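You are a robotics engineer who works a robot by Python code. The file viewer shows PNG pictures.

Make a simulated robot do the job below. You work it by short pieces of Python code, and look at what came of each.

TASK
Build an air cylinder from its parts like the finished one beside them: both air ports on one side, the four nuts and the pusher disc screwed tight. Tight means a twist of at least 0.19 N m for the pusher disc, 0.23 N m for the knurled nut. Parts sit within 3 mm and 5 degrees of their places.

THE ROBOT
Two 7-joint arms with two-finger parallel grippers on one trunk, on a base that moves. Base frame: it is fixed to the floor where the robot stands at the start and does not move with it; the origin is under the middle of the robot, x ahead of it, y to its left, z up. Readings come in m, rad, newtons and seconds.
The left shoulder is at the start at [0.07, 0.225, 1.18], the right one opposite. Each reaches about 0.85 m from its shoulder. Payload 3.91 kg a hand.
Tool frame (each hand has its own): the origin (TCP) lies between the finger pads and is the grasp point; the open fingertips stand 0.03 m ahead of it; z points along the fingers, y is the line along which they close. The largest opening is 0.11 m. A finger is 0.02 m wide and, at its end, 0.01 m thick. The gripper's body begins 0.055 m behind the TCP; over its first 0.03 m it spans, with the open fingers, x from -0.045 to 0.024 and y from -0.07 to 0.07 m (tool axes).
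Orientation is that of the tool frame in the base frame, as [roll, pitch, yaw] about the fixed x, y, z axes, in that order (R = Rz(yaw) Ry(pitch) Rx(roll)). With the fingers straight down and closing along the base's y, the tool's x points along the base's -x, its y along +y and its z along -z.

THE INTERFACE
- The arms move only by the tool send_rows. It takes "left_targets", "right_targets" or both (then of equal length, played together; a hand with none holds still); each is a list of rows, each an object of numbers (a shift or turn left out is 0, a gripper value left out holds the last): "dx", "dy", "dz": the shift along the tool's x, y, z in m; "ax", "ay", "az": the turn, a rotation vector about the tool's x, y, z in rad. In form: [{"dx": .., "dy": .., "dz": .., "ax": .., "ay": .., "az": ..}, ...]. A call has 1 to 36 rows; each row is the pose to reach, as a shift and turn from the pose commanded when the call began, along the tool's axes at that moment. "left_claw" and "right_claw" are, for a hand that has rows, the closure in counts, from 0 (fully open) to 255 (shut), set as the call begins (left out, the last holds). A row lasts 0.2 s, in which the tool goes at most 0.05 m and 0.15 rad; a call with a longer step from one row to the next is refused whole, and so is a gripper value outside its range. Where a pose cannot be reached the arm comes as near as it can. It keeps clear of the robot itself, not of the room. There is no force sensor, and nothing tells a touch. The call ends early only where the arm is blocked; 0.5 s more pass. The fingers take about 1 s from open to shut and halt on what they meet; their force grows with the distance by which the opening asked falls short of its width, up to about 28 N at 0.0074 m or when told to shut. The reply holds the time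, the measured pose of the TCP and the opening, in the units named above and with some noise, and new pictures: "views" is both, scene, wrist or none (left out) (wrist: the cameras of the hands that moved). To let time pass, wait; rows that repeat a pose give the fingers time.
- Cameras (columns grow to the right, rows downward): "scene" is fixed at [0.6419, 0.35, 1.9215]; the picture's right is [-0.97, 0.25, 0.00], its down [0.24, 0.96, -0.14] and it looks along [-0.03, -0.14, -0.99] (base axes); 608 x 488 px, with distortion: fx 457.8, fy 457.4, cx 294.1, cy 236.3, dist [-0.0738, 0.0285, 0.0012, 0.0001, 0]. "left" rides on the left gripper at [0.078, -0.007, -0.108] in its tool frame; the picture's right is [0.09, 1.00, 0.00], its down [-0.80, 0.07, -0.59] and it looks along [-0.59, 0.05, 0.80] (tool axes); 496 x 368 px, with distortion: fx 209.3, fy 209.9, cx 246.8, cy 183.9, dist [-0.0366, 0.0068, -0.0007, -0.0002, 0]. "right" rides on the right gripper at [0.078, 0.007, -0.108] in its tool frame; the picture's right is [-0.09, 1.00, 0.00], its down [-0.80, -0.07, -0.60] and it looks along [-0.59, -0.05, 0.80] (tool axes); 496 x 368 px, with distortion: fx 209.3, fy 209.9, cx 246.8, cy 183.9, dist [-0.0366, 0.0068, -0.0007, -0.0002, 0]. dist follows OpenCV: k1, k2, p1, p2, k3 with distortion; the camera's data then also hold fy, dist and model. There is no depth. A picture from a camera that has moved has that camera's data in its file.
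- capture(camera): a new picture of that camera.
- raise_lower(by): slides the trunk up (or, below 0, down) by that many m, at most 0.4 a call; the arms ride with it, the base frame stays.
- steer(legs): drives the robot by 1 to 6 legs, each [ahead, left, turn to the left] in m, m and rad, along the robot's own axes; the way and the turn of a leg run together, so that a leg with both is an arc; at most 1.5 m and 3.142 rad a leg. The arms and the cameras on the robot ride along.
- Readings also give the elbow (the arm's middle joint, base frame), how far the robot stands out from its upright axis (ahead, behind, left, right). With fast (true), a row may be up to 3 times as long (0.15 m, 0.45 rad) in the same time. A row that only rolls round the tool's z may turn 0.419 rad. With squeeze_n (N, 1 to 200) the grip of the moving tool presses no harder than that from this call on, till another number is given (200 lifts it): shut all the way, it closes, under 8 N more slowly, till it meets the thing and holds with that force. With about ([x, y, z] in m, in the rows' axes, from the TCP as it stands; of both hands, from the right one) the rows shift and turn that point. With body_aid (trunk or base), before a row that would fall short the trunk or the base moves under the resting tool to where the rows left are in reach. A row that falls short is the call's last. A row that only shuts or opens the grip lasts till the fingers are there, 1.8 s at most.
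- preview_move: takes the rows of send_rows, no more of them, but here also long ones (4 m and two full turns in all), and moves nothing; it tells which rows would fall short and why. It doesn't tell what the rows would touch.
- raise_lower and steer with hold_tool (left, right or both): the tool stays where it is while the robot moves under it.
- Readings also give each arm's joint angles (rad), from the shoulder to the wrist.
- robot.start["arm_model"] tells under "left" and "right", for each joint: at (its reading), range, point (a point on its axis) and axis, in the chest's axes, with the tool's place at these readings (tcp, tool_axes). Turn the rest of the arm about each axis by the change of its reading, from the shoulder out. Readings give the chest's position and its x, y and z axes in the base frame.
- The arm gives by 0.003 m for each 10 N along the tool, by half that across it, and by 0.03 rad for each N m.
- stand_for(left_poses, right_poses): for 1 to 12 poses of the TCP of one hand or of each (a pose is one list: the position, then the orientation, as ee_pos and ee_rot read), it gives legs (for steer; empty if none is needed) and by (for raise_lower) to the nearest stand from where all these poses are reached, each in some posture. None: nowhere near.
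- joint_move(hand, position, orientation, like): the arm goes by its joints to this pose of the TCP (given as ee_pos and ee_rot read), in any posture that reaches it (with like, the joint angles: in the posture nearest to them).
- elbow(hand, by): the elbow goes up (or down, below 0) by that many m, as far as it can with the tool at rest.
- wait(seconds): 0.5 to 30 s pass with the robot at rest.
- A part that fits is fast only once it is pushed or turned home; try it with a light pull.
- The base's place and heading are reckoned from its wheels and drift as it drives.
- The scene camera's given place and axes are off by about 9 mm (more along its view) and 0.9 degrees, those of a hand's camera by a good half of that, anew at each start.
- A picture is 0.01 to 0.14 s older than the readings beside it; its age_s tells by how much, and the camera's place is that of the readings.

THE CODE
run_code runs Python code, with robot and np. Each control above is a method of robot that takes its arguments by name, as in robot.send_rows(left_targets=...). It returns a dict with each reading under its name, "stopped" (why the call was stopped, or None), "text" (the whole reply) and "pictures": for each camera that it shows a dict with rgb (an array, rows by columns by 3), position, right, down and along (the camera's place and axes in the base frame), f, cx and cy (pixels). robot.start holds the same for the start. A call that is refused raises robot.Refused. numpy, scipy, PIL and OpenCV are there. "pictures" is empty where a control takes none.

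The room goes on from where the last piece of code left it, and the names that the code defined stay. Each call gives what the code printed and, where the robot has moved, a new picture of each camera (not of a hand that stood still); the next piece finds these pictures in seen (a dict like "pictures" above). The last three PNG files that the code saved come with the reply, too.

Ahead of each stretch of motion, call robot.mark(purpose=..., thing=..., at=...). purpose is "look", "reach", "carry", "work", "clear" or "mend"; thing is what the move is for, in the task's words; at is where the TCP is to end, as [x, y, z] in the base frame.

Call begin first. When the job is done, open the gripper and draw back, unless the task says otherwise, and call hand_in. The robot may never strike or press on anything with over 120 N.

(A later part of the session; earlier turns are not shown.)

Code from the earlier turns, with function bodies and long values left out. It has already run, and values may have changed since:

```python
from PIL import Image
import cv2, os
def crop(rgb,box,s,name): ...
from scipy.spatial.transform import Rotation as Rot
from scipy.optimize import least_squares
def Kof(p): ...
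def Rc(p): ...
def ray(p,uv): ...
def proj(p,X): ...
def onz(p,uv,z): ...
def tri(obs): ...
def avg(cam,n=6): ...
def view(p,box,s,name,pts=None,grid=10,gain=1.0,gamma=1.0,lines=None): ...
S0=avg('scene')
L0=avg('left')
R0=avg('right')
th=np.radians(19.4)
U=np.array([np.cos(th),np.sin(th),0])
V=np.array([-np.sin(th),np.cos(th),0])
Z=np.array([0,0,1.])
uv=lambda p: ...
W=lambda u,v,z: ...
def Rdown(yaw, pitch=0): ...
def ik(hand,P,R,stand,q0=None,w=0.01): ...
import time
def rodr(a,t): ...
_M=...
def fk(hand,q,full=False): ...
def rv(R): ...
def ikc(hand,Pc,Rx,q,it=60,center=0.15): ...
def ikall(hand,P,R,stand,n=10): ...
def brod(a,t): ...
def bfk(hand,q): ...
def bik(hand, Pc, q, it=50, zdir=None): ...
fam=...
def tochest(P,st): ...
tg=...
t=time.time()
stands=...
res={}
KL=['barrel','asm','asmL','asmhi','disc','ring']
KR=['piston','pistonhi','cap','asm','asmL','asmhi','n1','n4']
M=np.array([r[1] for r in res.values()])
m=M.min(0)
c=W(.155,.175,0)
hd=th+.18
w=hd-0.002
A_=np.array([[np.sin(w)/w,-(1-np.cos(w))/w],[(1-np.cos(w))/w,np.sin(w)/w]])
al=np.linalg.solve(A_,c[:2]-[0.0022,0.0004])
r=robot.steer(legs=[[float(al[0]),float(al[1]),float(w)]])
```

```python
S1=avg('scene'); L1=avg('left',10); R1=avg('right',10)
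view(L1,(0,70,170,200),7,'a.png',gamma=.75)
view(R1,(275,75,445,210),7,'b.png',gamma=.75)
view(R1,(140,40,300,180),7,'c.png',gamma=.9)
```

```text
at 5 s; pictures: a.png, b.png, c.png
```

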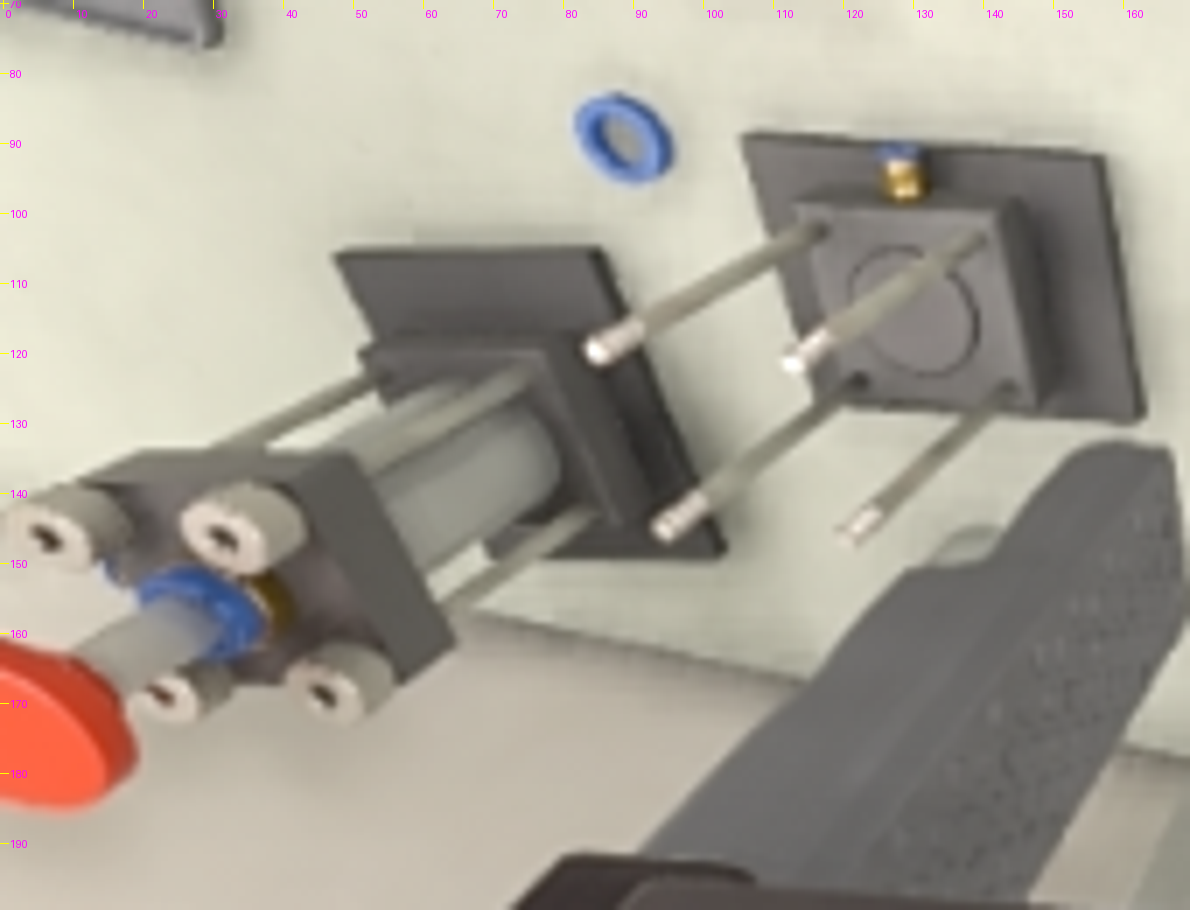

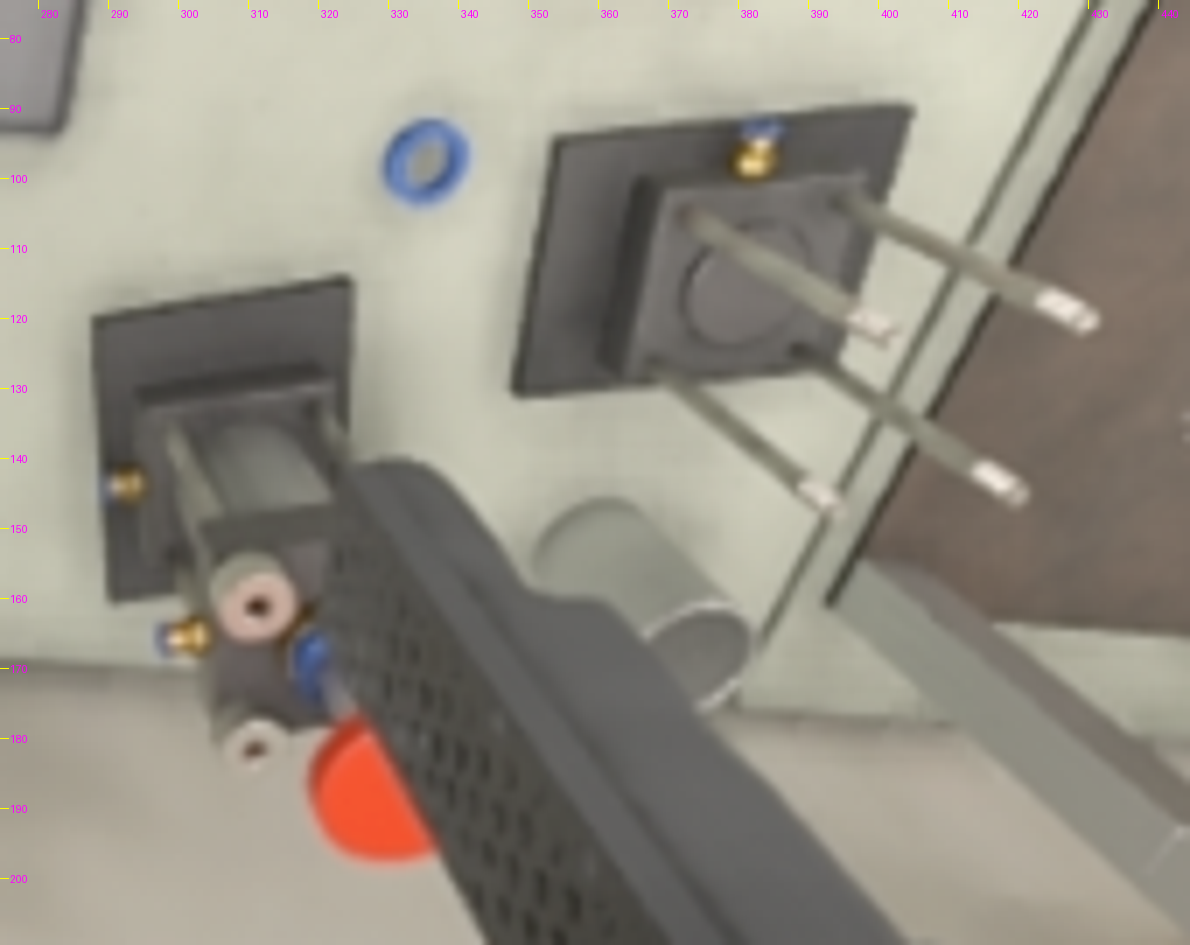

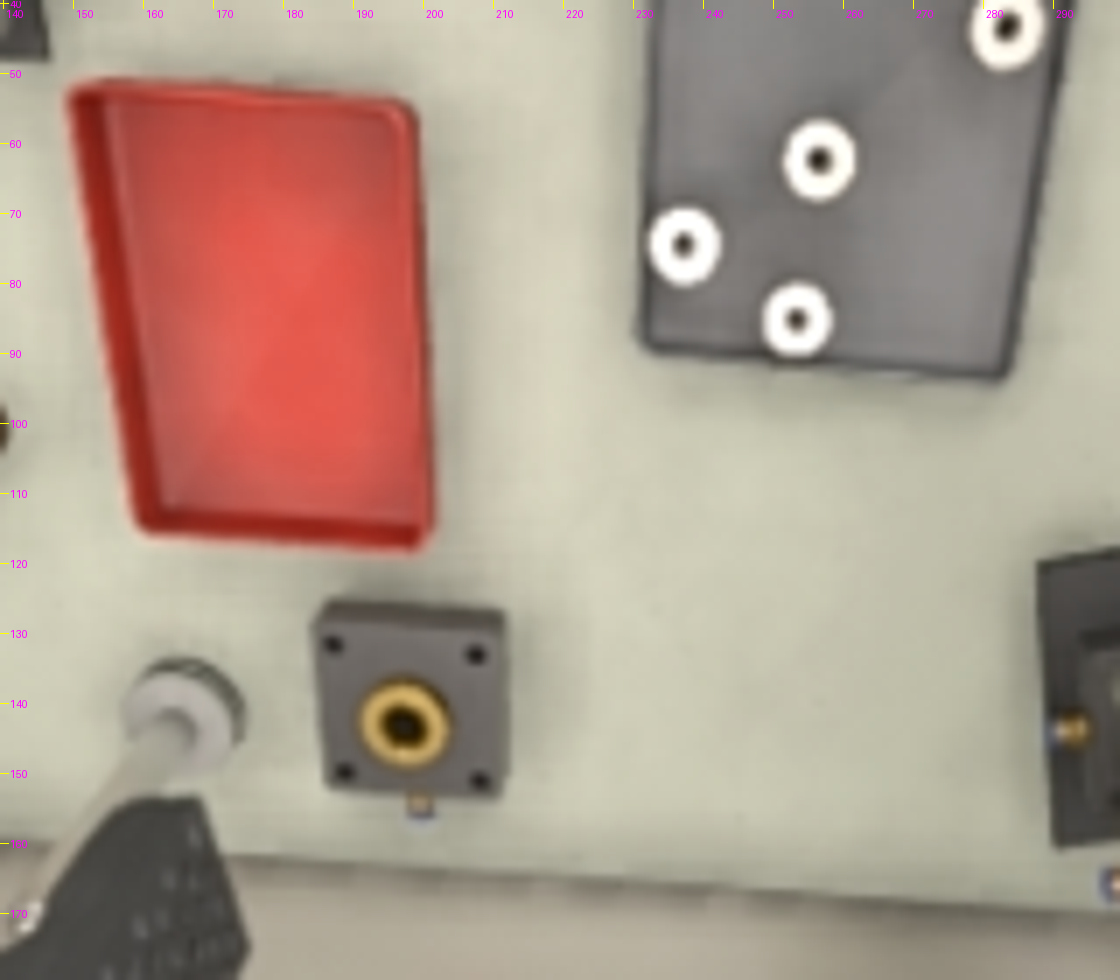

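```python
def blob(p,uv,rad,sign=-1,ch=None,it=6,frac=.5):
    g=p['rgb'].astype(float); g=g.mean(2) if ch is None else g@np.array(ch,float)
    g=g*sign; u,v=uv; s=8; n=int(rad*s)
    for i in range(it):
        xs=np.arange(-n,n+1)/s; X,Y=np.meshgrid(xs,xs)
        P=cv2.remap(g.astype(np.float32),(X+u).astype(np.float32),(Y+v).astype(np.float32),cv2.INTER_CUBIC)
        m=X**2+Y**2<=rad**2; edge=m&(X**2+Y**2>(rad*.8)**2)
        lo=np.median(P[edge]);hi=np.percentile(P[m],98); t=lo+frac*(hi-lo)
        w=np.clip((P-t)/(0.2*(hi-lo))+.5,0,1)*m
        u+=(w*X).sum()/w.sum(); v+=(w*Y).sum()/w.sum()
    return (round(float(u),2),round(float(v),2))
IM={'S0':S0,'L0':L0,'R0':R0,'L1':L1,'R1':R1}
OBS={}
def ob(im,name,uv,sig=.4): OBS[im,name]=(np.array(uv,float),sig)
RED=(1,-.5,-.5);BLUE=(-1,0,1)
for n,a in dict(n1=(315,196.3),n2=(317.6,215.8),n3=(336,205),n4=(365.4,214.6),h1=(229,186),h2=(208.5,199.2),h3=(221.5,219),h4=(242,205.6)).items(): ob('S0',n,blob(S0,a,3.2),.25)
for n,a in dict(n1=(416.5,157.7),n2=(435,158.8),n3=(438.2,140),n4=(469.3,112)).items(): ob('R0',n,blob(R0,a,3.2),.3)
for n,a in dict(n1=(237.2,74.4),n2=(253.4,85.2),n3=(256.5,62.3),n4=(283.4,43.3),h1=(187.2,131.6),h2=(188.7,149.8),h3=(208.1,151),h4=(207.6,133)).items(): ob('R1',n,blob(R1,a,3.),.25)
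for n,a in dict(n4=(152.3,118.7),n3=(138.8,144)).items(): ob('L0',n,blob(L0,a,3.2),.3)
for n,a in dict(m1=(310.2,291.9),m2=(332.3,312),m3=(312.4,334.3),m4=(290.4,314)).items(): ob('S0',n,a,.4)
for n,a in dict(m1=(6.4,146.2),m2=(31.5,146.1),m3=(45.6,168.7),m4=(22.5,168.8)).items(): ob('L1',n,a,.5)
for n,a in dict(m1=(311.3,161),m4=(310.8,181.4)).items(): ob('R1',n,a,.4)
for n,a in dict(A=(402.7,338.1),B=(381.7,359),C=(403,380.6),D=(423.3,359.3)).items(): ob('S0',n,a,.5)
for n,a in dict(A=(83.6,119.5),B=(92.7,145.2),C=(118.8,145.9),D=(111.2,121.3)).items(): ob('L1',n,a,.6)
for n,a in dict(A=(401.3,122.3),B=(393.8,146.5),C=(419.8,145.2),D=(430,120.2)).items(): ob('R1',n,a,.6)
for im,a,rad in[('S0',(422.2,295.8),16),('L0',(261.3,86.5),21),('L1',(106,48),21),('R1',(378,53),20)]: ob(im,'disc',blob(IM[im],a,rad,1,RED),.5)
def fillblob(p,uv,rad,ch,thr=.5):
    g=(p['rgb'].astype(np.float32)@np.array(ch,np.float32));s=8;n=int(rad*s);xs=np.arange(-n,n+1)/s;X,Y=np.meshgrid(xs,xs)
    P=cv2.remap(g,(X+uv[0]).astype(np.float32),(Y+uv[1]).astype(np.float32),cv2.INTER_CUBIC)
    lo=np.median(np.r_[P[0],P[-1],P[:,0],P[:,-1]]);hi=np.percentile(P,95)
    cs,_=cv2.findContours((P>lo+thr*(hi-lo)).astype(np.uint8),cv2.RETR_EXTERNAL,cv2.CHAIN_APPROX_NONE);c=max(cs,key=cv2.contourArea);m=cv2.moments(c)
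    return (uv[0]+(m['m10']/m['m00']-n)/s,uv[1]+(m['m01']/m['m00']-n)/s)
for im,a in[('S0',(365.7,300.2)),('L0',(244.2,143.7)),('L1',(88.6,89.2)),('R1',(335.4,97.6))]: ob(im,'ring',fillblob(IM[im],a,10,BLUE),.3)
for im,d in {'S0':dict(c1=(382.4,313.9),c2=(423.9,355.7),c3=(350.9,346),c4=(392.3,388.5),k1=(312.2,274.6),k2=(345.6,305.2),k3=(307,348.5),k4=(273.6,317.4),boss=(390.2,352.4)),
 'L0':dict(c1=(263.4,134.2),c2=(322.6,108.9),c3=(279.5,170.5),k1=(206.8,180.6),k2=(242.0,163.6),boss=(302.4,148.9)),
 'L1':dict(c1=(105.3,88.7),c2=(155.3,91.9),c4=(160.8,130.0),k1=(47.2,105.8),k2=(82.7,105.3),k3=(100.8,149.6),boss=(128.3,113.9)),
 'R1':dict(c1=(354.3,94.4),c2=(405.2,89.8),c3=(348.2,131.4),k1=(287.7,120),k2=(325.2,114.4),k4=(290,160.6),boss=(381.5,115.2)),
 'R0':dict(k1=(472.6,167),k4=(479.8,199))}.items():
    for n,a in d.items(): ob(im,n,a,.5)
ob('S0','scr',blob(S0,(501.3,350.5),3.5,1),.5);ob('L1','scr',blob(L1,(199,33),4,1),.5)
for k,v in OBS.items(): print(k,v[0].round(2),end='; ')
CAM={'S0':'scene','L0':'left','R0':'right','L1':'left','R1':'right'};PRE={'L0','R0'}
CAL={c:np.zeros(6) for c in('scene','left','right')};ODO=np.zeros(3);PT={}
def fix(p,cam,cal=None,pre=None,dp=None):
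    c=(CAL if cal is None else cal)[cam];R=Rc(p)
    uu,_,vv=np.linalg.svd(R);R=uu@vv
    pos=np.array(p['position'])+R@c[:3];R=R@cv2.Rodrigues(c[3:].copy())[0]
    if dp is not None: pos=pos+dp[:3];R=cv2.Rodrigues(dp[3:].copy())[0]@R
    if pre is not None:
        Rz=rodr(Z,pre[2]);pos=Rz@pos+[pre[0],pre[1],0];R=Rz@R
    q=dict(p);q.update(position=pos,right=R[:,0],down=R[:,1],along=R[:,2]);return q
def F(im): return fix(IM[im],CAM[im],pre=ODO if im in PRE else None)
EXTRA=[]
def BA(verbose=True):
    global ODO
    names=sorted({n for i,n in OBS if sum(1 for j,m in OBS if m==n)>=2})
    for n in names:
        if n not in PT: PT[n]=tri([(F(i),OBS[i,m][0]) for i,m in OBS if m==n])[0]
    ims=sorted({i for i,n in OBS});hs=[i for i in ims if CAM[i]!='scene']
    x0=np.r_[CAL['scene'],CAL['left'],CAL['right'],ODO,np.concatenate([PT[n] for n in names]),np.zeros(6*len(hs))]
    by={i:[n for n in names if (i,n) in OBS] for i in ims};npt=len(names)
    def un(x): return {'scene':x[:6],'left':x[6:12],'right':x[12:18]},x[18:21],dict(zip(names,x[21:21+3*npt].reshape(-1,3))),dict(zip(hs,x[21+3*npt:].reshape(-1,6)))
    def f(x,det=False):
        cal,odo,P,dp=un(x);r=[];D={}
        for i in ims:
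            if not by[i]: continue
            q=fix(IM[i],CAM[i],cal,odo if i in PRE else None,dp.get(i))
            e=proj(q,np.array([P[n] for n in by[i]]))-np.array([OBS[i,n][0] for n in by[i]])
            D[i]=dict(zip(by[i],e));r.append((e/np.array([OBS[i,n][1] for n in by[i]])[:,None]).ravel())
        if det: return D
        r+=[cal['scene']/np.r_[[.012]*3,[.016]*3],cal['left']/np.r_[[.004]*3,[.009]*3],cal['right']/np.r_[[.004]*3,[.009]*3],odo/[.01,.01,.02]]
        r+=[dp[i]/np.r_[[.0003]*3,[.001]*3] for i in hs]
        r+=[np.atleast_1d(g(cal,P)) for g in EXTRA]
        return np.concatenate(r)
    s=least_squares(f,x0,x_scale=.001,loss='soft_l1',f_scale=2)
    cal,ODO,P,dp=un(s.x);CAL.update(cal);PT.update(P)
    sd=np.sqrt(np.diag(np.linalg.inv(s.jac.T@s.jac)))
    if verbose:
        for j,c in enumerate(CAL): print(c,CAL[c],'sd',sd[6*j:6*j+6])
        print('odo',ODO,'cost',s.cost,len(s.fun)-len(s.x))
        for i,d in f(s.x,True).items(): print(i,'rms',np.sqrt(np.mean(np.square(list(d.values())))).round(2),{n:e.round(1).tolist() for n,e in d.items() if abs(e).max()>.8})
    return dict(zip(names,sd[21:21+3*npt].reshape(-1,3)))
print();sd=BA()
for n in PT: print(n,PT[n],sd[n])
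```

```text
('S0', 'n1') [315.05 196.34]; ('S0', 'n2') [317.75 216.  ]; ('S0', 'n3') [336.01 205.16]; ('S0', 'n4') [365.44 214.78]; ('S0', 'h1') [229.06 185.99]; ('S0', 'h2') [208.65 199.31]; ('S0', 'h3') [221.54 219.05]; ('S0', 'h4') [242.06 205.67]; ('R0', 'n1') [416.54 158.13]; ('R0', 'n2') [434.95 158.82]; ('R0', 'n3') [438.1  140.33]; ('R0', 'n4') [469.32 112.14]; ('R1', 'n1') [237.19  74.51]; ('R1', 'n2') [253.34  85.21]; ('R1', 'n3') [256.6   62.44]; ('R1', 'n4') [283.46  43.35]; ('R1', 'h1') [187.14 131.63]; ('R1', 'h2') [188.83 149.84]; ('R1', 'h3') [208.12 151.16]; ('R1', 'h4') [207.51 133.11]; ('L0', 'n4') [152.31 118.84]; ('L0', 'n3') [138.93 144.17]; ('S0', 'm1') [310.2 291.9]; ('S0', 'm2') [332.3 312. ]; ('S0', 'm3') [312.4 334.3]; ('S0', 'm4') [290.4 314. ]; ('L1', 'm1') [  6.4 146.2]; ('L1', 'm2') [ 31.5 146.1]; ('L1', 'm3') [ 45.6 168.7]; ('L1', 'm4') [ 22.5 168.8]; ('R1', 'm1') [311.3 161. ]; ('R1', 'm4') [310.8 181.4]; ('S0', 'A') [402.7 338.1]; ('S0', 'B') [381.7 359. ]; ('S0', 'C') [403.  380.6]; ('S0', 'D') [423.3 359.3]; ('L1', 'A') [ 83.6 119.5]; ('L1', 'B') [ 92.7 145.2]; ('L1', 'C') [118.8 145.9]; ('L1', 'D') [111.2 121.3]; ('R1', 'A') [401.3 122.3]; ('R1', 'B') [393.8 146.5]; ('R1', 'C') [419.8 145.2]; ('R1', 'D') [430.  120.2]; ('S0', 'disc') [422.6  295.89]; ('L0', 'disc') [261.58  86.72]; ('L1', 'disc') [105.03  47.63]; ('R1', 'disc') [378.6   52.62]; ('S0', 'ring') [366.  300.3]; ('L0', 'ring') [244.21 144.05]; ('L1', 'ring') [88.49 89.43]; ('R1', 'ring') [335.54  97.83]; ('S0', 'c1') [382.4 313.9]; ('S0', 'c2') [423.9 355.7]; ('S0', 'c3') [350.9 346. ]; ('S0', 'c4') [392.3 388.5]; ('S0', 'k1') [312.2 274.6]; ('S0', 'k2') [345.6 305.2]; ('S0', 'k3') [307.  348.5]; ('S0', 'k4') [273.6 317.4]; ('S0', 'boss') [390.2 352.4]; ('L0', 'c1') [263.4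 134.2]; ('L0', 'c2') [322.6 108.9]; ('L0', 'c3') [279.5 170.5]; ('L0', 'k1') [206.8 180.6]; ('L0', 'k2') [242.  163.6]; ('L0', 'boss') [302.4 148.9]; ('L1', 'c1') [105.3  88.7]; ('L1', 'c2') [155.3  91.9]; ('L1', 'c4') [160.8 130. ]; ('L1', 'k1') [ 47.2 105.8]; ('L1', 'k2') [ 82.7 105.3]; ('L1', 'k3') [100.8 149.6]; ('L1', 'boss') [128.3 113.9]; ('R1', 'c1') [354.3  94.4]; ('R1', 'c2') [405.2  89.8]; ('R1', 'c3') [348.2 131.4]; ('R1', 'k1') [287.7 120. ]; ('R1', 'k2') [325.2 114.4]; ('R1', 'k4') [290.  160.6]; ('R1', 'boss') [381.5 115.2]; ('R0', 'k1') [472.6 167. ]; ('R0', 'k4') [479.8 199. ]; ('S0', 'scr') [501.21 350.32]; ('L1', 'scr') [198.38  32.79]; 
scene [-0.0008 -0.0011 -0.0015  0.0033 -0.0183  0.0005] sd [0.0056 0.0052 0.0053 0.005  0.0063 0.0053]
left [ 0.0007  0.0025 -0.0009 -0.0005  0.0012 -0.0023] sd [0.0036 0.0034 0.0032 0.0059 0.0045 0.0046]
right [-0.0006 -0.0025  0.0012  0.0037  0.0027  0.0011] sd [0.0036 0.0034 0.0031 0.0062 0.005  0.0048]
odo [ 0.0021  0.0003 -0.0054] cost 13.745445185576546 86
L0 rms 0.2 {}
L1 rms 0.21 {}
R0 rms 0.19 {}
R1 rms 0.18 {'B': [0.1, 0.8]}
S0 rms 0.17 {}
A [0.4637 0.4675 0.9775] [0.0042 0.0034 0.0048]
B [0.5153 0.497  0.9788] [0.0043 0.0034 0.005 ]
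C [0.4851 0.5488 0.979 ] [0.0043 0.0034 0.005 ]
D [0.4339 0.5192 0.9792] [0.0041 0.0033 0.0049]
boss [0.4742 0.5081 0.8479] [0.0047 0.0036 0.0058]
c1 [0.4631 0.4226 0.8097] [0.0048 0.0036 0.006 ]
c2 [0.3939 0.5411 0.8129] [0.0047 0.0035 0.0062]
c3 [0.5561 0.4767 0.8119] [0.0051 0.0038 0.0063]
c4 [0.4872 0.5944 0.8164] [0.005  0.0037 0.0067]
disc [0.3602 0.4048 0.8224] [0.0045 0.0036 0.0058]
h1 [0.7478 0.0302 0.8338] [0.006  0.0055 0.0057]
h2 [0.804  0.0502 0.8333] [0.0063 0.0056 0.0058]
h3 [0.7839 0.1064 0.8338] [0.0061 0.0052 0.0058]
h4 [0.7279 0.0865 0.834 ] [0.0058 0.0052 0.0057]
k1 [0.6037 0.29   0.8095] [0.0053 0.0042 0.0058]
k2 [0.5432 0.38   0.8134] [0.005  0.0038 0.0059]
k3 [0.6585 0.4559 0.8166] [0.0055 0.004  0.0066]
k4 [0.7175 0.3663 0.8155] [0.0058 0.0042 0.0063]
m1 [0.6221 0.3324 0.991 ] [0.0046 0.0037 0.0047]
m2 [0.589  0.3819 0.9904] [0.0045 0.0036 0.0049]
m3 [0.6388 0.415  0.9912] [0.0047 0.0037 0.005 ]
m4 [0.672  0.3654 0.9909] [0.0049 0.0038 0.0049]
n1 [0.5492 0.1065 0.8266] [0.0051 0.0048 0.0051]
n2 [0.5554 0.1553 0.8261] [0.0051 0.0045 0.0052]
n3 [0.5046 0.1403 0.8263] [0.0049 0.0045 0.0051]
n4 [0.4419 0.1813 0.8263] [0.0047 0.0043 0.0051]
ring [0.4928 0.3816 0.8065] [0.0048 0.0037 0.0058]
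scr [0.2097 0.5777 0.8091] [0.0046 0.0036 0.0071]
at 5 s; pictures: none, as the robot has not moved
```

```python
def poseR(rot): return Rot.from_euler('xyz',rot).as_matrix()
def state(n=1):
    rs=[robot.wait(seconds=.5)] if False else None
last=r
MOUNT={}
for h,p in(('left',robot.start['pictures']['left']),('right',robot.start['pictures']['right'])):
    Rt=poseR(robot.start[h+'_ee_rot']);P=np.array(robot.start[h+'_ee_pos'])
    a=(Rt.T@(p['position']-P),Rt.T@Rc(p))
    p=r['pictures'].get(h) or seen[h]
    Rt=poseR(r[h+'_ee_rot']);P=np.array(r[h+'_ee_pos'])
    b=(Rt.T@(p['position']-P),Rt.T@Rc(p))
    print(h,a,b)
    MOUNT[h]=a
print(robot.capture(camera='left').keys())
def toolcam(h,cal=None):
    q=dict(L0 if h=='left' else R0);q.update(position=MOUNT[h][0],right=MOUNT[h][1][:,0],down=MOUNT[h][1][:,1],along=MOUNT[h][1][:,2]);return fix(q,h,cal)
def fingerlines(h,op=.11):
    c=toolcam(h);out=[]
    for s in(-1,1):
        y=s*op/2;y2=s*(op/2+.01)
        out.append(proj(c,[[.01,y,-.03],[.01,y,.03],[-.01,y,.03],[-.01,y,-.03]]));out.append(proj(c,[[.01,y,.03],[.01,y2,.03],[.01,y2,.01]]))
    return out
def two(p,h,name,op=.11,b1=(115,120,195,215),b2=(295,130,375,225),g=.55):
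    view(p,b1,8,'t1.png',gamma=g,lines=fingerlines(h,op));view(p,b2,8,'t2.png',gamma=g,lines=fingerlines(h,op))
    a,b=Image.open('t1.png'),Image.open('t2.png');o=Image.new('RGB',(a.width+b.width,max(a.height,b.height)));o.paste(a,(0,0));o.paste(b,(a.width,0));o.save(name);os.remove('t1.png');os.remove('t2.png')
two(L1,'left','a.png');two(R1,'right','b.png',b1=(115,135,195,230),b2=(305,125,385,220))
```

```text
left (array([ 0.0794, -0.0065, -0.1085]), array([[ 0.0897, -0.8017, -0.591 ],
       [ 0.9959,  0.0714,  0.054 ],
       [-0.0012, -0.5935,  0.8049]])) (array([ 0.0777, -0.0076, -0.1081]), array([[ 0.0879, -0.801 , -0.5921],
       [ 0.9962,  0.0699,  0.0533],
       [-0.0013, -0.5946,  0.804 ]]))
right (array([ 0.0769,  0.0075, -0.1084]), array([[-0.0857, -0.8004, -0.5933],
       [ 0.9962, -0.0702, -0.0493],
       [-0.0022, -0.5954,  0.8034]])) (array([ 0.0769,  0.0059, -0.1078]), array([[-0.0868, -0.8021, -0.5909],
       [ 0.9962, -0.0697, -0.0516],
       [ 0.0002, -0.5932,  0.8051]]))
dict_keys(['stopped', 'text', 'taken', 'pictures'])
at 5 s; pictures: a.png, b.png
```

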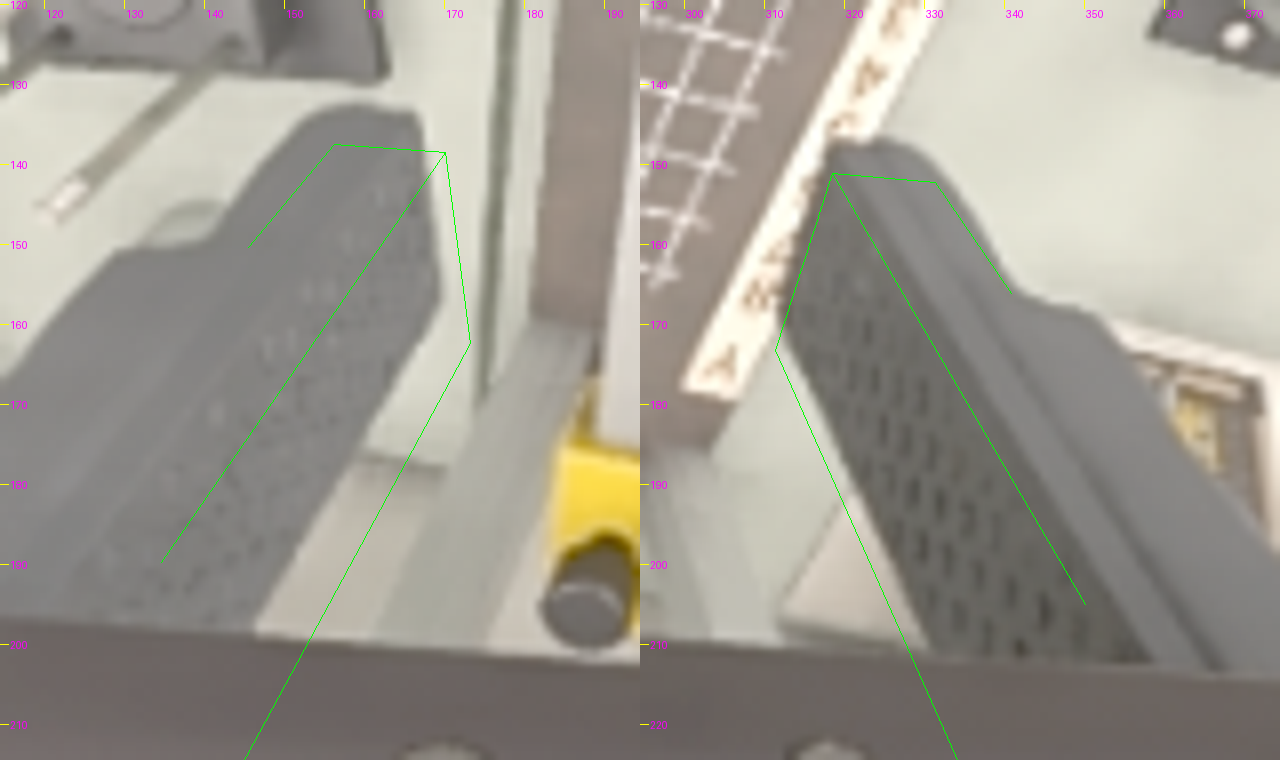

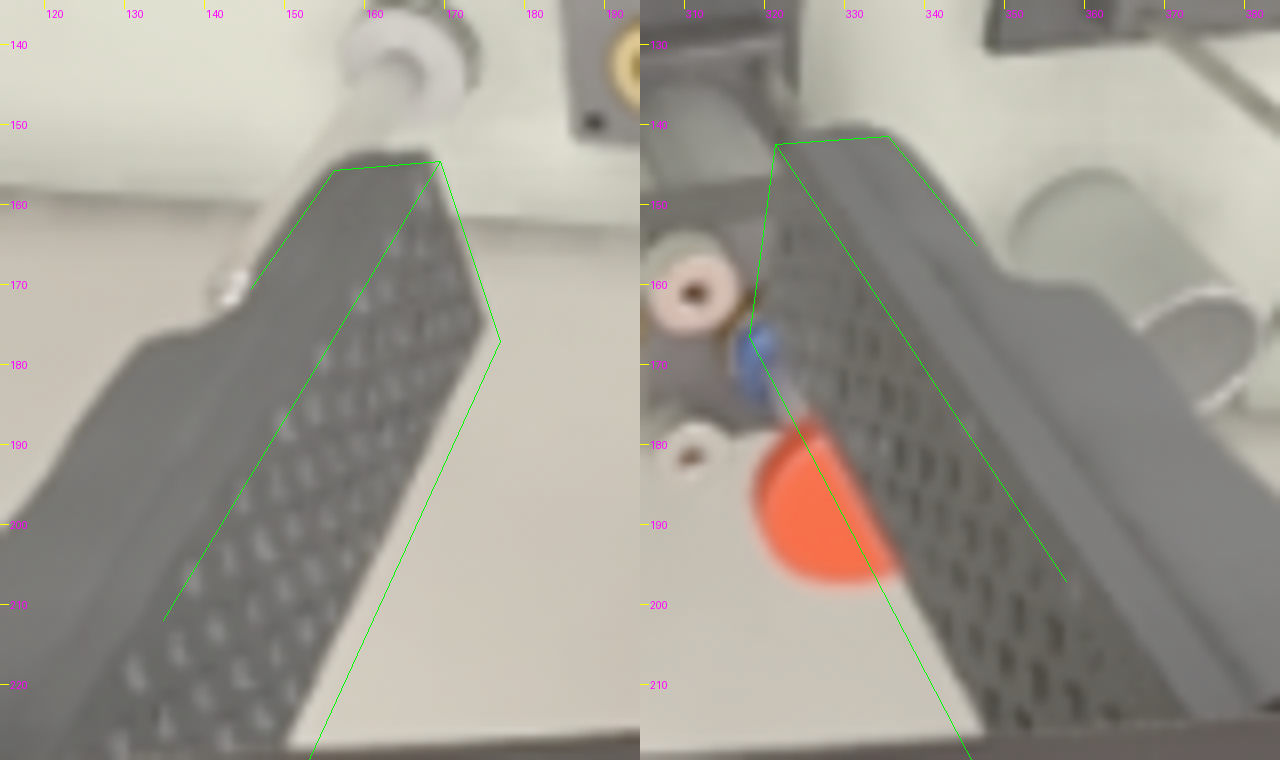

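```python
ps=[robot.capture(camera='left')['pictures']['left'] for i in range(8)]
print(np.array([p['position'] for p in ps])); print(np.array([p['along'] for p in ps]))
print(robot.capture(camera='left')['taken'])
pv=robot.preview_move(left_targets=[{'dz':0.0}]);print({k:v for k,v in pv.items() if k!='pictures'})
def two(p,name,b1,b2,s=10,g=.55,lines=None,gain=1):
    view(p,b1,s,'t1.png',gamma=g,lines=lines,gain=gain);view(p,b2,s,'t2.png',gamma=g,lines=lines,gain=gain)
    a,b=Image.open('t1.png'),Image.open('t2.png');o=Image.new('RGB',(a.width+b.width,max(a.height,b.height)));o.paste(a,(0,0));o.paste(b,(a.width,0));o.save(name);os.remove('t1.png');os.remove('t2.png')
two(L0,'a.png',(140,125,185,185),(300,138,345,198),s=14)
two(R0,'b.png',(145,145,190,205),(310,130,355,190),s=14)
view(L1,(90,195,400,250),4,'c.png',gamma=.5)
```

```text
[[0.1429 0.6718 1.4088]
 [0.1429 0.6718 1.4088]
 [0.1429 0.6718 1.4088]
 [0.1429 0.6718 1.4088]
 [0.1429 0.6718 1.4088]
 [0.1429 0.6718 1.4088]
 [0.1429 0.6718 1.4088]
 [0.1429 0.6718 1.4088]]
[[ 0.4919  0.3306 -0.8054]
 [ 0.4919  0.3306 -0.8054]
 [ 0.4919  0.3306 -0.8054]
 [ 0.4919  0.3306 -0.8054]
 [ 0.4919  0.3306 -0.8054]
 [ 0.4919  0.3306 -0.8054]
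 [ 0.4919  0.3306 -0.8054]
 [ 0.4919  0.3306 -0.8054]]

{'stopped': None, 'text': 'every row is in reach', 'every row is in reach': ''}
at 5 s; pictures: scene, a.png, b.png, c.png
```

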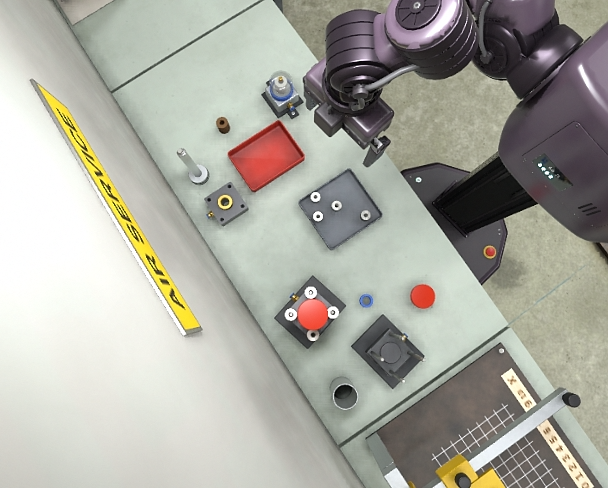

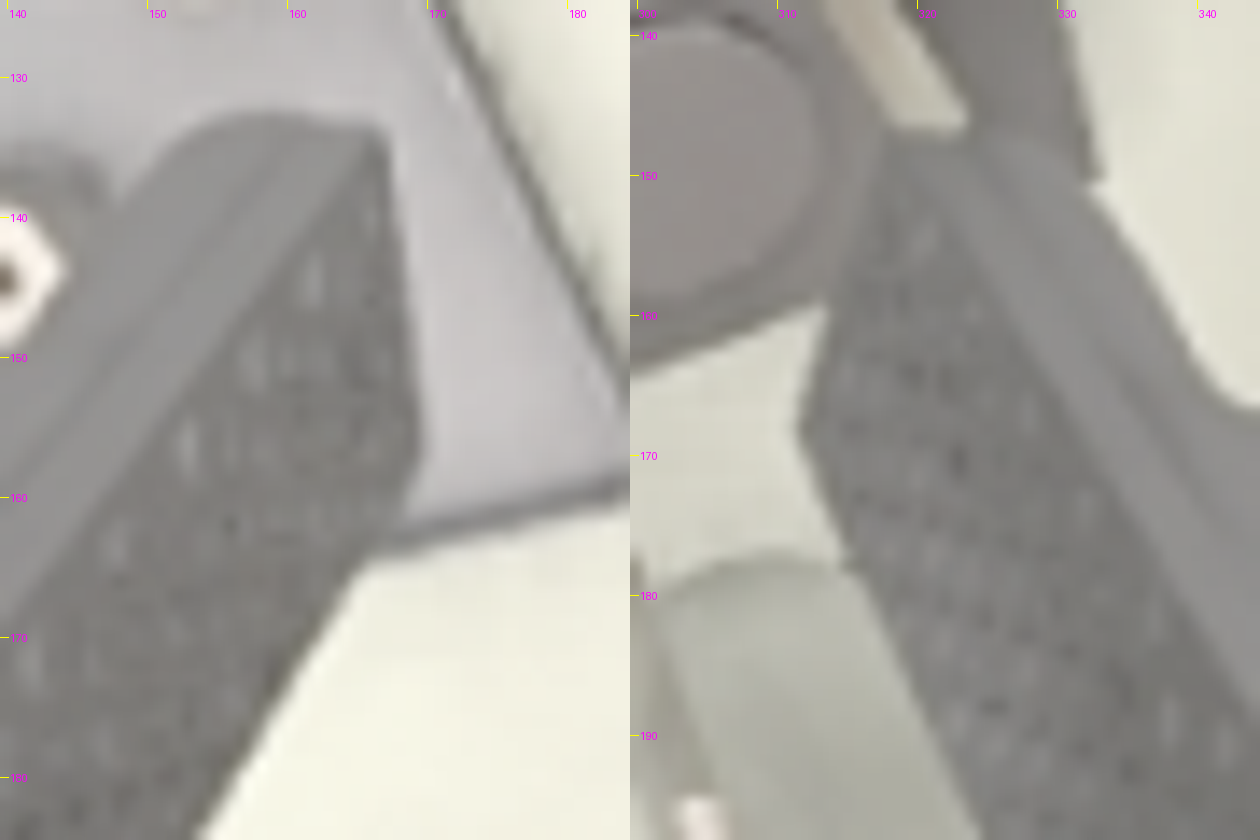

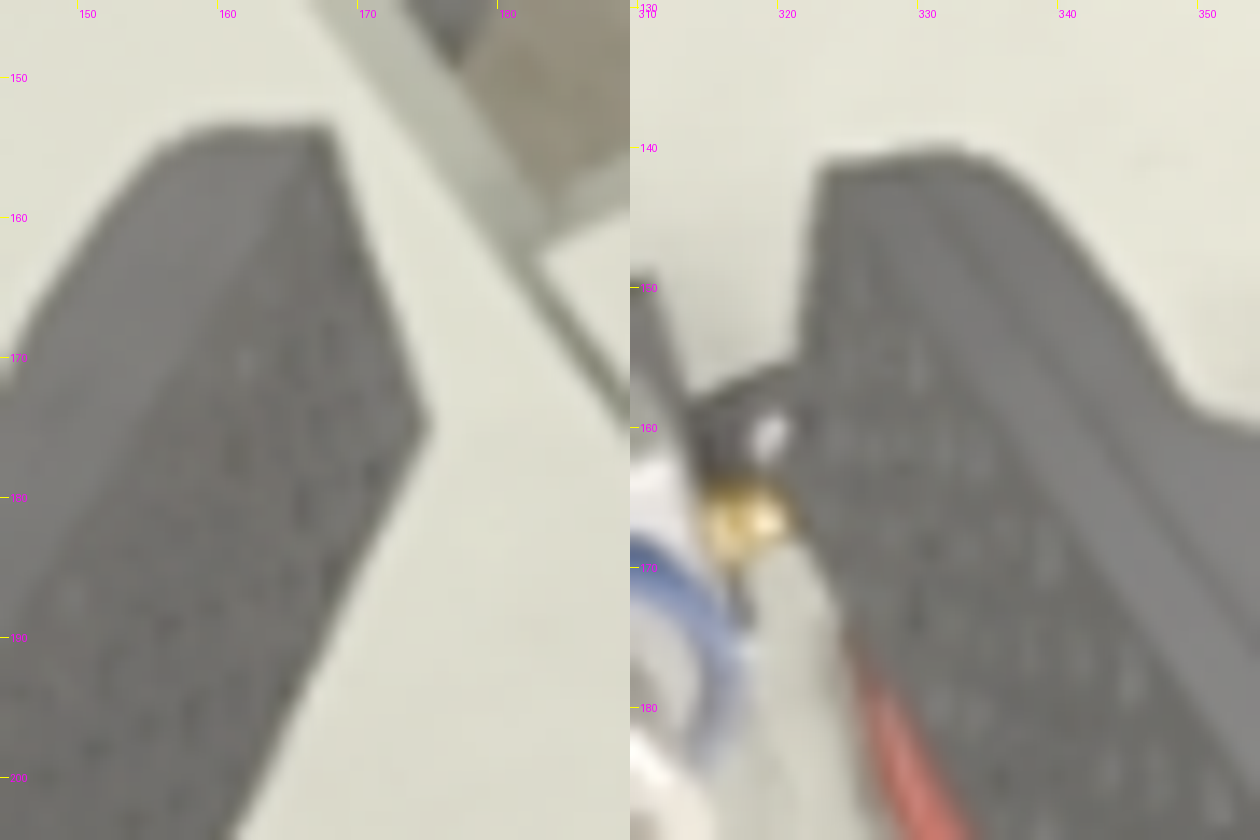

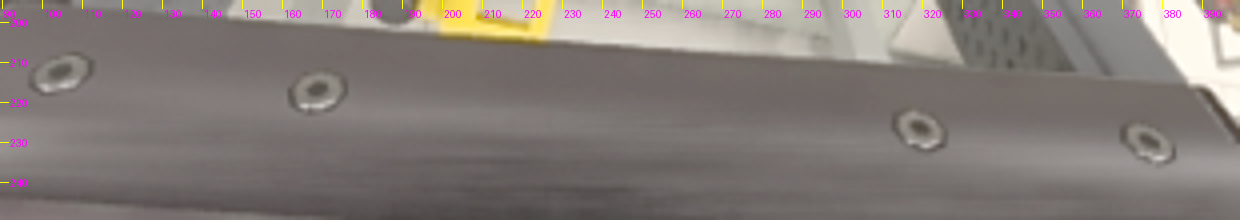

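```python
mir=np.diag([1,-1,1.])
Rm=(MOUNT['left'][1]+mir@MOUNT['right'][1]@np.diag([-1,1,1.]))/2
Rm=(Rm+np.array([[0.0879,-0.801,-0.5921],[0.9962,0.0699,0.0533],[-0.0013,-0.5946,0.804]])+mir@np.array([[-0.0868,-0.8021,-0.5909],[0.9962,-0.0697,-0.0516],[0.0002,-0.5932,0.8051]])@np.diag([-1,1,1.])+Rm)/4
uu,_,vv=np.linalg.svd(Rm);Rm=uu@vv;print(Rm)
MOUNT={'left':(np.array([.0778,-.0069,-.1082]),Rm),'right':(np.array([.0778,.0069,-.1082]),mir@Rm@np.diag([-1,1,1.]))}
bl=[blob(L1,a,3.2,-1) for a in[(104.5,212.3),(168.8,217),(319.3,226.6),(376.3,230)]]
br=[blob(R1,a,3.2,-1) for a in[(100.7,248.8),(161.3,246.5),(320,238.2),(387,233.3)]]
print(bl,br)
GO={'left':(np.array(bl),np.array([(167.0,133.7),(169.7,157.2),(318.0,146.5),(311.3,168.2)])),'right':(np.array(br),np.array([(168.0,153.3),(175.4,175.0),(322.3,140.9)]))}
GP=np.array([.024,-.065,.06,.032,.01,.03,.055])
def gres(cal,g):
    bx,bz,b1,b2,w,tz,ho=g;r=[]
    for h in GO:
        c=toolcam(h,cal)
        r.append(((proj(c,[[bx,-b1,bz],[bx,-b2,bz],[bx,b2,bz],[bx,b1,bz]])-GO[h][0])/.25).ravel())
        r.append(((proj(c,[[w,-ho,tz],[-w,-ho,tz],[w,ho,tz],[-w,ho,tz]])[:len(GO[h][1])]-GO[h][1])/.35).ravel())
    r.append([(bx-.024)/.003,(w-.01)/.0007,(tz-.03)/.001,(ho-.055)/.0003]);return np.concatenate(r)
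def BA(verbose=True):
    global ODO,GP
    names=sorted({n for i,n in OBS if sum(1 for j,m in OBS if m==n)>=2})
    for n in names:
        if n not in PT: PT[n]=tri([(F(i),OBS[i,m][0]) for i,m in OBS if m==n])[0]
    ims=sorted({i for i,n in OBS});hs=[i for i in ims if CAM[i]!='scene']
    x0=np.r_[CAL['scene'],CAL['left'],CAL['right'],ODO,GP,np.concatenate([PT[n] for n in names]),np.zeros(6*len(hs))]
    by={i:[n for n in names if (i,n) in OBS] for i in ims};npt=len(names)
    def un(x): return {'scene':x[:6],'left':x[6:12],'right':x[12:18]},x[18:21],x[21:28],dict(zip(names,x[28:28+3*npt].reshape(-1,3))),dict(zip(hs,x[28+3*npt:].reshape(-1,6)))
    def f(x,det=False):
        cal,odo,g,P,dp=un(x);r=[];D={}
        for i in ims:
            if not by[i]: continue
            q=fix(IM[i],CAM[i],cal,odo if i in PRE else None,dp.get(i))
            e=proj(q,np.array([P[n] for n in by[i]]))-np.array([OBS[i,n][0] for n in by[i]])
            D[i]=dict(zip(by[i],e));r.append((e/np.array([OBS[i,n][1] for n in by[i]])[:,None]).ravel())
        if det: return D
        r+=[cal['scene']/np.r_[[.012]*3,[.016]*3],cal['left']/np.r_[[.004]*3,[.009]*3],cal['right']/np.r_[[.004]*3,[.009]*3],odo/[.01,.01,.02],gres(cal,g)]
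        r+=[dp[i]/np.r_[[.0002]*3,[.0005]*3] for i in hs]
        r+=[np.atleast_1d(g_(cal,P)) for g_ in EXTRA]
        return np.concatenate(r)
    s=least_squares(f,x0,x_scale=.001,loss='soft_l1',f_scale=2,max_nfev=25)
    cal,ODO,GP,P,dp=un(s.x);CAL.update(cal);PT.update(P)
    sd=np.sqrt(np.diag(np.linalg.inv(s.jac.T@s.jac)))
    if verbose:
        for j,c in enumerate(CAL): print(c,CAL[c],'sd',sd[6*j:6*j+6])
        print('odo',ODO,'GP',GP,'cost',s.cost,len(s.fun)-len(s.x),'grip rms',np.sqrt(np.mean(gres(cal,GP)**2)))
        for i,d in f(s.x,True).items(): print(i,'rms',np.sqrt(np.mean(np.square(list(d.values())))).round(2),{n:e.round(1).tolist() for n,e in d.items() if abs(e).max()>.8})
    return dict(zip(names,sd[28:28+3*npt].reshape(-1,3)))
def level(cal,P):
    r=[]
    for grp in(['n1','n2','n3','n4'],['h1','h2','h3','h4'],['m1','m2','m3','m4'],['A','B','C','D']):
        z=np.array([P[n][2] for n in grp]);r+=list((z-z.mean())/.0004)
    return np.array(r)
EXTRA[:]=[level]
sd=BA()
for n in PT: print(n,PT[n],sd[n])
```

```text
[[ 0.0875 -0.8013 -0.5919]
 [ 0.9962  0.0703  0.0521]
 [-0.0001 -0.5941  0.8044]]
[(104.61, 212.5), (168.94, 216.89), (319.59, 226.53), (376.8, 229.81)] [(100.34, 248.88), (160.65, 246.22), (319.36, 237.42), (386.66, 233.1)]
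scene [-0.0035  0.0042 -0.003   0.0038 -0.0174 -0.0036] sd [0.004  0.0039 0.0021 0.004  0.0042 0.002 ]
left [ 0.0018  0.0052  0.0007  0.0026  0.0068 -0.0032] sd [0.0002 0.0009 0.0011 0.0043 0.0017 0.001 ]
right [ 0.0001 -0.0004  0.0044  0.0035  0.0059 -0.0014] sd [0.0002 0.0009 0.0011 0.0043 0.0016 0.0009]
odo [ 0.0019 -0.0008 -0.0037] GP [ 0.0226 -0.0625  0.0457  0.0251  0.0095  0.0299  0.0551] cost 21.18608546133156 129 grip rms 0.5236899165399173
L0 rms 0.2 {}
L1 rms 0.22 {}
R0 rms 0.17 {}
R1 rms 0.22 {'A': [0.9, 0.4], 'B': [0.1, 0.8]}
S0 rms 0.17 {}
A [0.4651 0.4717 0.9761] [0.0016 0.0011 0.0018]
B [0.5168 0.5015 0.9762] [0.0016 0.0012 0.0019]
C [0.4863 0.5534 0.9762] [0.0016 0.0012 0.0019]
D [0.4351 0.5235 0.9763] [0.0016 0.0011 0.0018]
boss [0.4754 0.5125 0.8451] [0.0019 0.0013 0.0025]
c1 [0.4645 0.4267 0.8065] [0.002  0.0013 0.0025]
c2 [0.3945 0.5454 0.81  ] [0.002  0.0013 0.0026]
c3 [0.5576 0.4813 0.809 ] [0.0021 0.0015 0.0031]
c4 [0.4879 0.5991 0.8131] [0.0022 0.0015 0.0035]
disc [0.3613 0.4083 0.8193] [0.0019 0.0012 0.0024]
h1 [0.7518 0.0339 0.8303] [0.002  0.0015 0.0027]
h2 [0.808  0.0543 0.8303] [0.0022 0.0015 0.0027]
h3 [0.7877 0.1105 0.8303] [0.0021 0.0014 0.0027]
h4 [0.7316 0.0903 0.8303] [0.002  0.0014 0.0027]
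k1 [0.606  0.2944 0.8063] [0.0021 0.0013 0.0024]
k2 [0.545  0.3842 0.8099] [0.0021 0.0013 0.0026]
k3 [0.6604 0.4609 0.8123] [0.0023 0.0015 0.0035]
k4 [0.7197 0.3711 0.8132] [0.0023 0.0015 0.003 ]
m1 [0.6247 0.3368 0.9876] [0.0015 0.001  0.002 ]
m2 [0.5912 0.3865 0.9876] [0.0016 0.0011 0.002 ]
m3 [0.6412 0.4198 0.9876] [0.0017 0.0011 0.0021]
m4 [0.6747 0.3702 0.9876] [0.0017 0.0011 0.002 ]
n1 [0.5522 0.1098 0.8237] [0.0019 0.0013 0.0018]
n2 [0.5582 0.1587 0.8236] [0.0019 0.0012 0.0018]
n3 [0.5072 0.1435 0.8236] [0.0018 0.0012 0.0018]
n4 [0.4441 0.1843 0.8237] [0.0018 0.0011 0.0018]
ring [0.4944 0.3857 0.8032] [0.002  0.0012 0.0022]
scr [0.2096 0.5811 0.8067] [0.0021 0.0014 0.0039]
at 5 s; pictures: none, as the robot has not moved
```

```python
def circ(c,r,a0=0,a1=360,n=48):
    a=np.radians(np.linspace(a0,a1,n));return np.array(c)+r*np.stack([np.cos(a),np.sin(a),0*a],1)
def cl(p,cs): return [proj(p,circ(c[:3],c[3])) for c in cs]
def multi(name,items,g=.7,gain=1):
    ims=[]
    for it in items:
        p,b,s=it[:3];view(p,b,s,'t1.png',gamma=g,gain=gain,lines=it[3] if len(it)>3 else None);ims.append(Image.open('t1.png').copy())
    os.remove('t1.png');o=Image.new('RGB',(sum(i.width for i in ims),max(i.height for i in ims)));x=0
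    for i in ims:o.paste(i,(x,0));x+=i.width
    o.save(name)
print('barrel top',tri([(F('S0'),(344.9,396.0)),(F('R1'),(373.5,168.6)),(F('L0'),(317.7,208.8))]))
print('piston top face',tri([(F('S0'),(197.1,173.2)),(F('R1'),(164.9,142.3))]))
print('piston tip',tri([(F('S0'),(179,150.2)),(F('R1'),(142.5,171.5))]))
print('bush',tri([(F('S0'),(224.5,201.4)),(F('R1'),(197.4,143.2))]))
print('model disc',tri([(F('S0'),(312.2,313.8)),(F('R1'),(328.5,187.3)),(F('L1'),(2,174))]))
Mc=np.mean([PT[n] for n in('m1','m2','m3','m4')],0);Ac=np.mean([PT[n] for n in'ABCD'],0);Hc=np.mean([PT[n] for n in('h1','h2','h3','h4')],0);print(Mc,Ac,Hc)
cs=[(*Mc[:2],.84,.027),(*Mc[:2],.9676,.018),(*Mc[:2],.98,.018),(*Mc[:2],.987,.016),(*Mc[:2],1.05,.028)]+[(*PT[n][:2],z,.0125) for n in('m2','m3') for z in(.9676,.9876)]
multi('a.png',[(F('L1'),(0,100,105,195),8,cl(F('L1'),cs)),(F('R1'),(285,125,345,205),8,cl(F('R1'),cs))])
```

```text
barrel top (array([0.6039, 0.5724, 0.8953]), [array([0.2, 0.2]), array([-0.2, -0.3]), array([0.1, 0.3])])
piston top face (array([ 0.8251, -0.0241,  0.8105]), [array([0.1, 0.1]), array([-0.1,  0. ])])
piston tip (array([ 0.8256, -0.0265,  0.981 ]), [array([0.1, 0.2]), array([-0.2,  0. ])])
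bush (array([0.7697, 0.0723, 0.8413]), [array([0.1, 0.1]), array([-0.1,  0. ])])
model disc (array([0.637 , 0.3773, 1.0509]), [array([-2.5,  0.1]), array([ 1.9, -0.9]), array([-0.8, -0.5])])
[0.6329 0.3783 0.9876] [0.4758 0.5125 0.9762] [0.7697 0.0722 0.8303]
at 5 s; pictures: a.png
```

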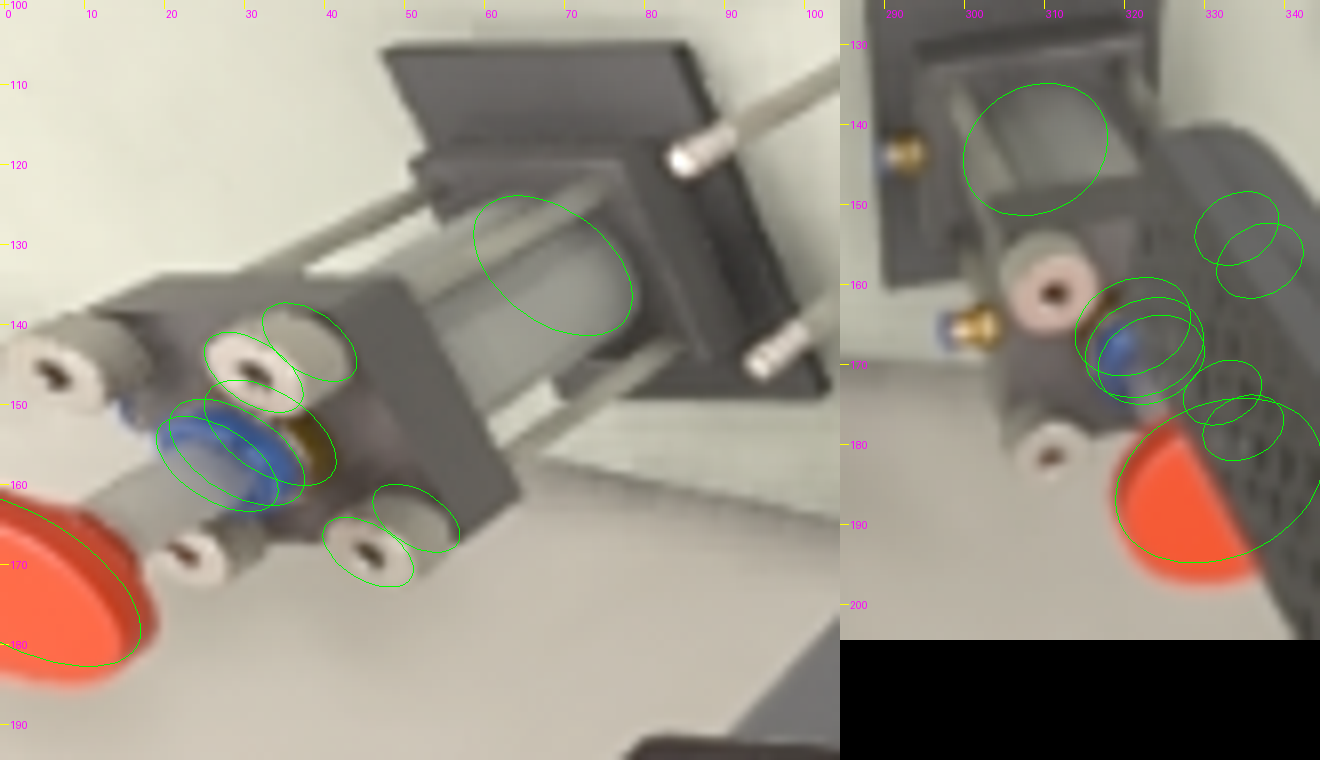

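```python
for p,px in[(F('R1'),(240,164.3)),(F('R1'),(150,160)),(F('R1'),(390,176.8)),(F('L1'),(100,165))]: print(uv(onz(p,px,.80)))
print(onz(F('S0'),(179,150.2),.99),onz(F('S0'),(179,150.2),1.0),onz(F('S0'),(179,150.2),1.01))
STAND=(0.0913,0.2209,0.506,1.3266)
def w2c(P,R):
    Rb=np.array(last['chest axes']).T;return Rb.T@(P-np.array(last['chest position'])),Rb.T@R
def c2w(P):
    Rb=np.array(last['chest axes']).T;return (Rb@np.atleast_2d(P).T).T+np.array(last['chest position'])
def sol(h,P,R,q0=None,center=.15):
    Pc,Rx=w2c(P,R);return ikc(h,Pc,Rx,fam['B'] if q0 is None else q0,center=center)
YA=np.arctan2(*(PT['B']-PT['A']+PT['C']-PT['D'])[[1,0]]);print(np.degrees(YA))
for P in[W(.60,.36,1.20),np.array([.6039,.5724,1.0]),np.array([.6039,.5724,.9]),np.r_[Ac[:2],1.08],np.r_[Ac[:2],.945]]:
    print(uv(P),sol('left',P,Rdown(YA)))
qB=sol('left',W(.60,.36,1.20),Rdown(YA))[0];q0=np.array(last['left_joint angles'])
for s in np.linspace(0,1,9):
    p,R,pts,ax=fk('left',q0+(qB-q0)*s,True);print(uv(c2w(p)[0]),R[:,2],uv(c2w(pts[3])[0]),uv(c2w(pts[4])[0]))
```

```text
[ 0.8369 -0.0547  0.8   ]
[ 0.8455 -0.3609  0.8   ]
[0.8422 0.4905 0.8   ]
[0.8471 0.1967 0.8   ]
[ 0.824  -0.0234  0.99  ] [ 0.8221 -0.0194  1.    ] [ 0.8202 -0.0154  1.01  ]
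30.12137636293476
[0.6  0.36 1.2 ] (array([ 2.3831,  0.3973, -2.1741,  1.7981, -1.1732,  0.6628,  2.8963]), np.float64(1.8875832159447664e-16), np.float64(0.29285711131712744), array([0.2699, 0.3254, 0.1985]))
[0.7597 0.3393 1.    ] (array([ 1.6678, -0.0623, -2.2307,  0.7474, -1.1537,  0.5415,  2.4849]), np.float64(2.665835984225005e-16), np.float64(0.3124268084904249), array([0.3656, 0.1901, 0.0177]))
[0.7597 0.3393 0.9   ] (array([ 1.4206, -0.1926, -2.4128,  0.4583, -0.9869,  0.6165,  2.4986]), np.float64(5.91221280057263e-13), np.float64(0.15286825989665997), array([ 0.3539,  0.1541, -0.0575]))
[0.619  0.3254 1.08  ] (array([ 2.0427,  0.3059, -2.1311,  1.705 , -1.1095,  0.3905,  2.9538]), np.float64(1.7772239894833365e-16), np.float64(0.35654353674278205), array([0.3314, 0.2987, 0.1239]))
[0.619  0.3254 0.945 ] (array([ 1.6417,  0.2997, -2.0676,  1.5323, -1.0984,  0.0841,  2.8268]), np.float64(5.661048867003676e-16), np.float64(0.3676796738207764), array([0.3592, 0.2963, 0.0122]))
[0.4332 0.6048 1.3007] [ 0.0029 -0.0009 -1.    ] [0.1351 0.6115 1.5438] [0.4145 0.5517 1.5398]
[0.4301 0.626  1.2731] [ 0.116  -0.2753 -0.9544] [0.0961 0.6555 1.4746] [0.3783 0.6346 1.5141]
[0.4536 0.6089 1.2371] [ 0.1635 -0.5155 -0.8412] [0.0995 0.6883 1.4   ] [0.3781 0.6787 1.4625]
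[0.4947 0.5565 1.2128] [ 0.1166 -0.6851 -0.7191] [0.1424 0.7075 1.3415] [0.4167 0.6776 1.4155]
[0.534  0.4811 1.2054] [-0.0054 -0.7562 -0.6544] [0.2113 0.7104 1.3156] [0.475  0.6335 1.3943]
[0.557  0.4026 1.2056] [-0.1406 -0.714  -0.6859] [0.2861 0.6952 1.3293] [0.5265 0.5579 1.4   ]
[0.5657 0.3449 1.2008] [-0.2115 -0.5595 -0.8014] [0.3465 0.6613 1.3784] [0.555  0.4702 1.4188]
[0.5757 0.328  1.1918] [-0.1637 -0.3101 -0.9365] [0.3773 0.61   1.4494] [0.5616 0.3921 1.4357]
[0.6  0.36 1.2 ] [ 0.003   0.0016 -1.    ] [0.3721 0.5442 1.5238] [0.5581 0.3407 1.4492]
at 5 s; pictures: none, as the robot has not moved
```

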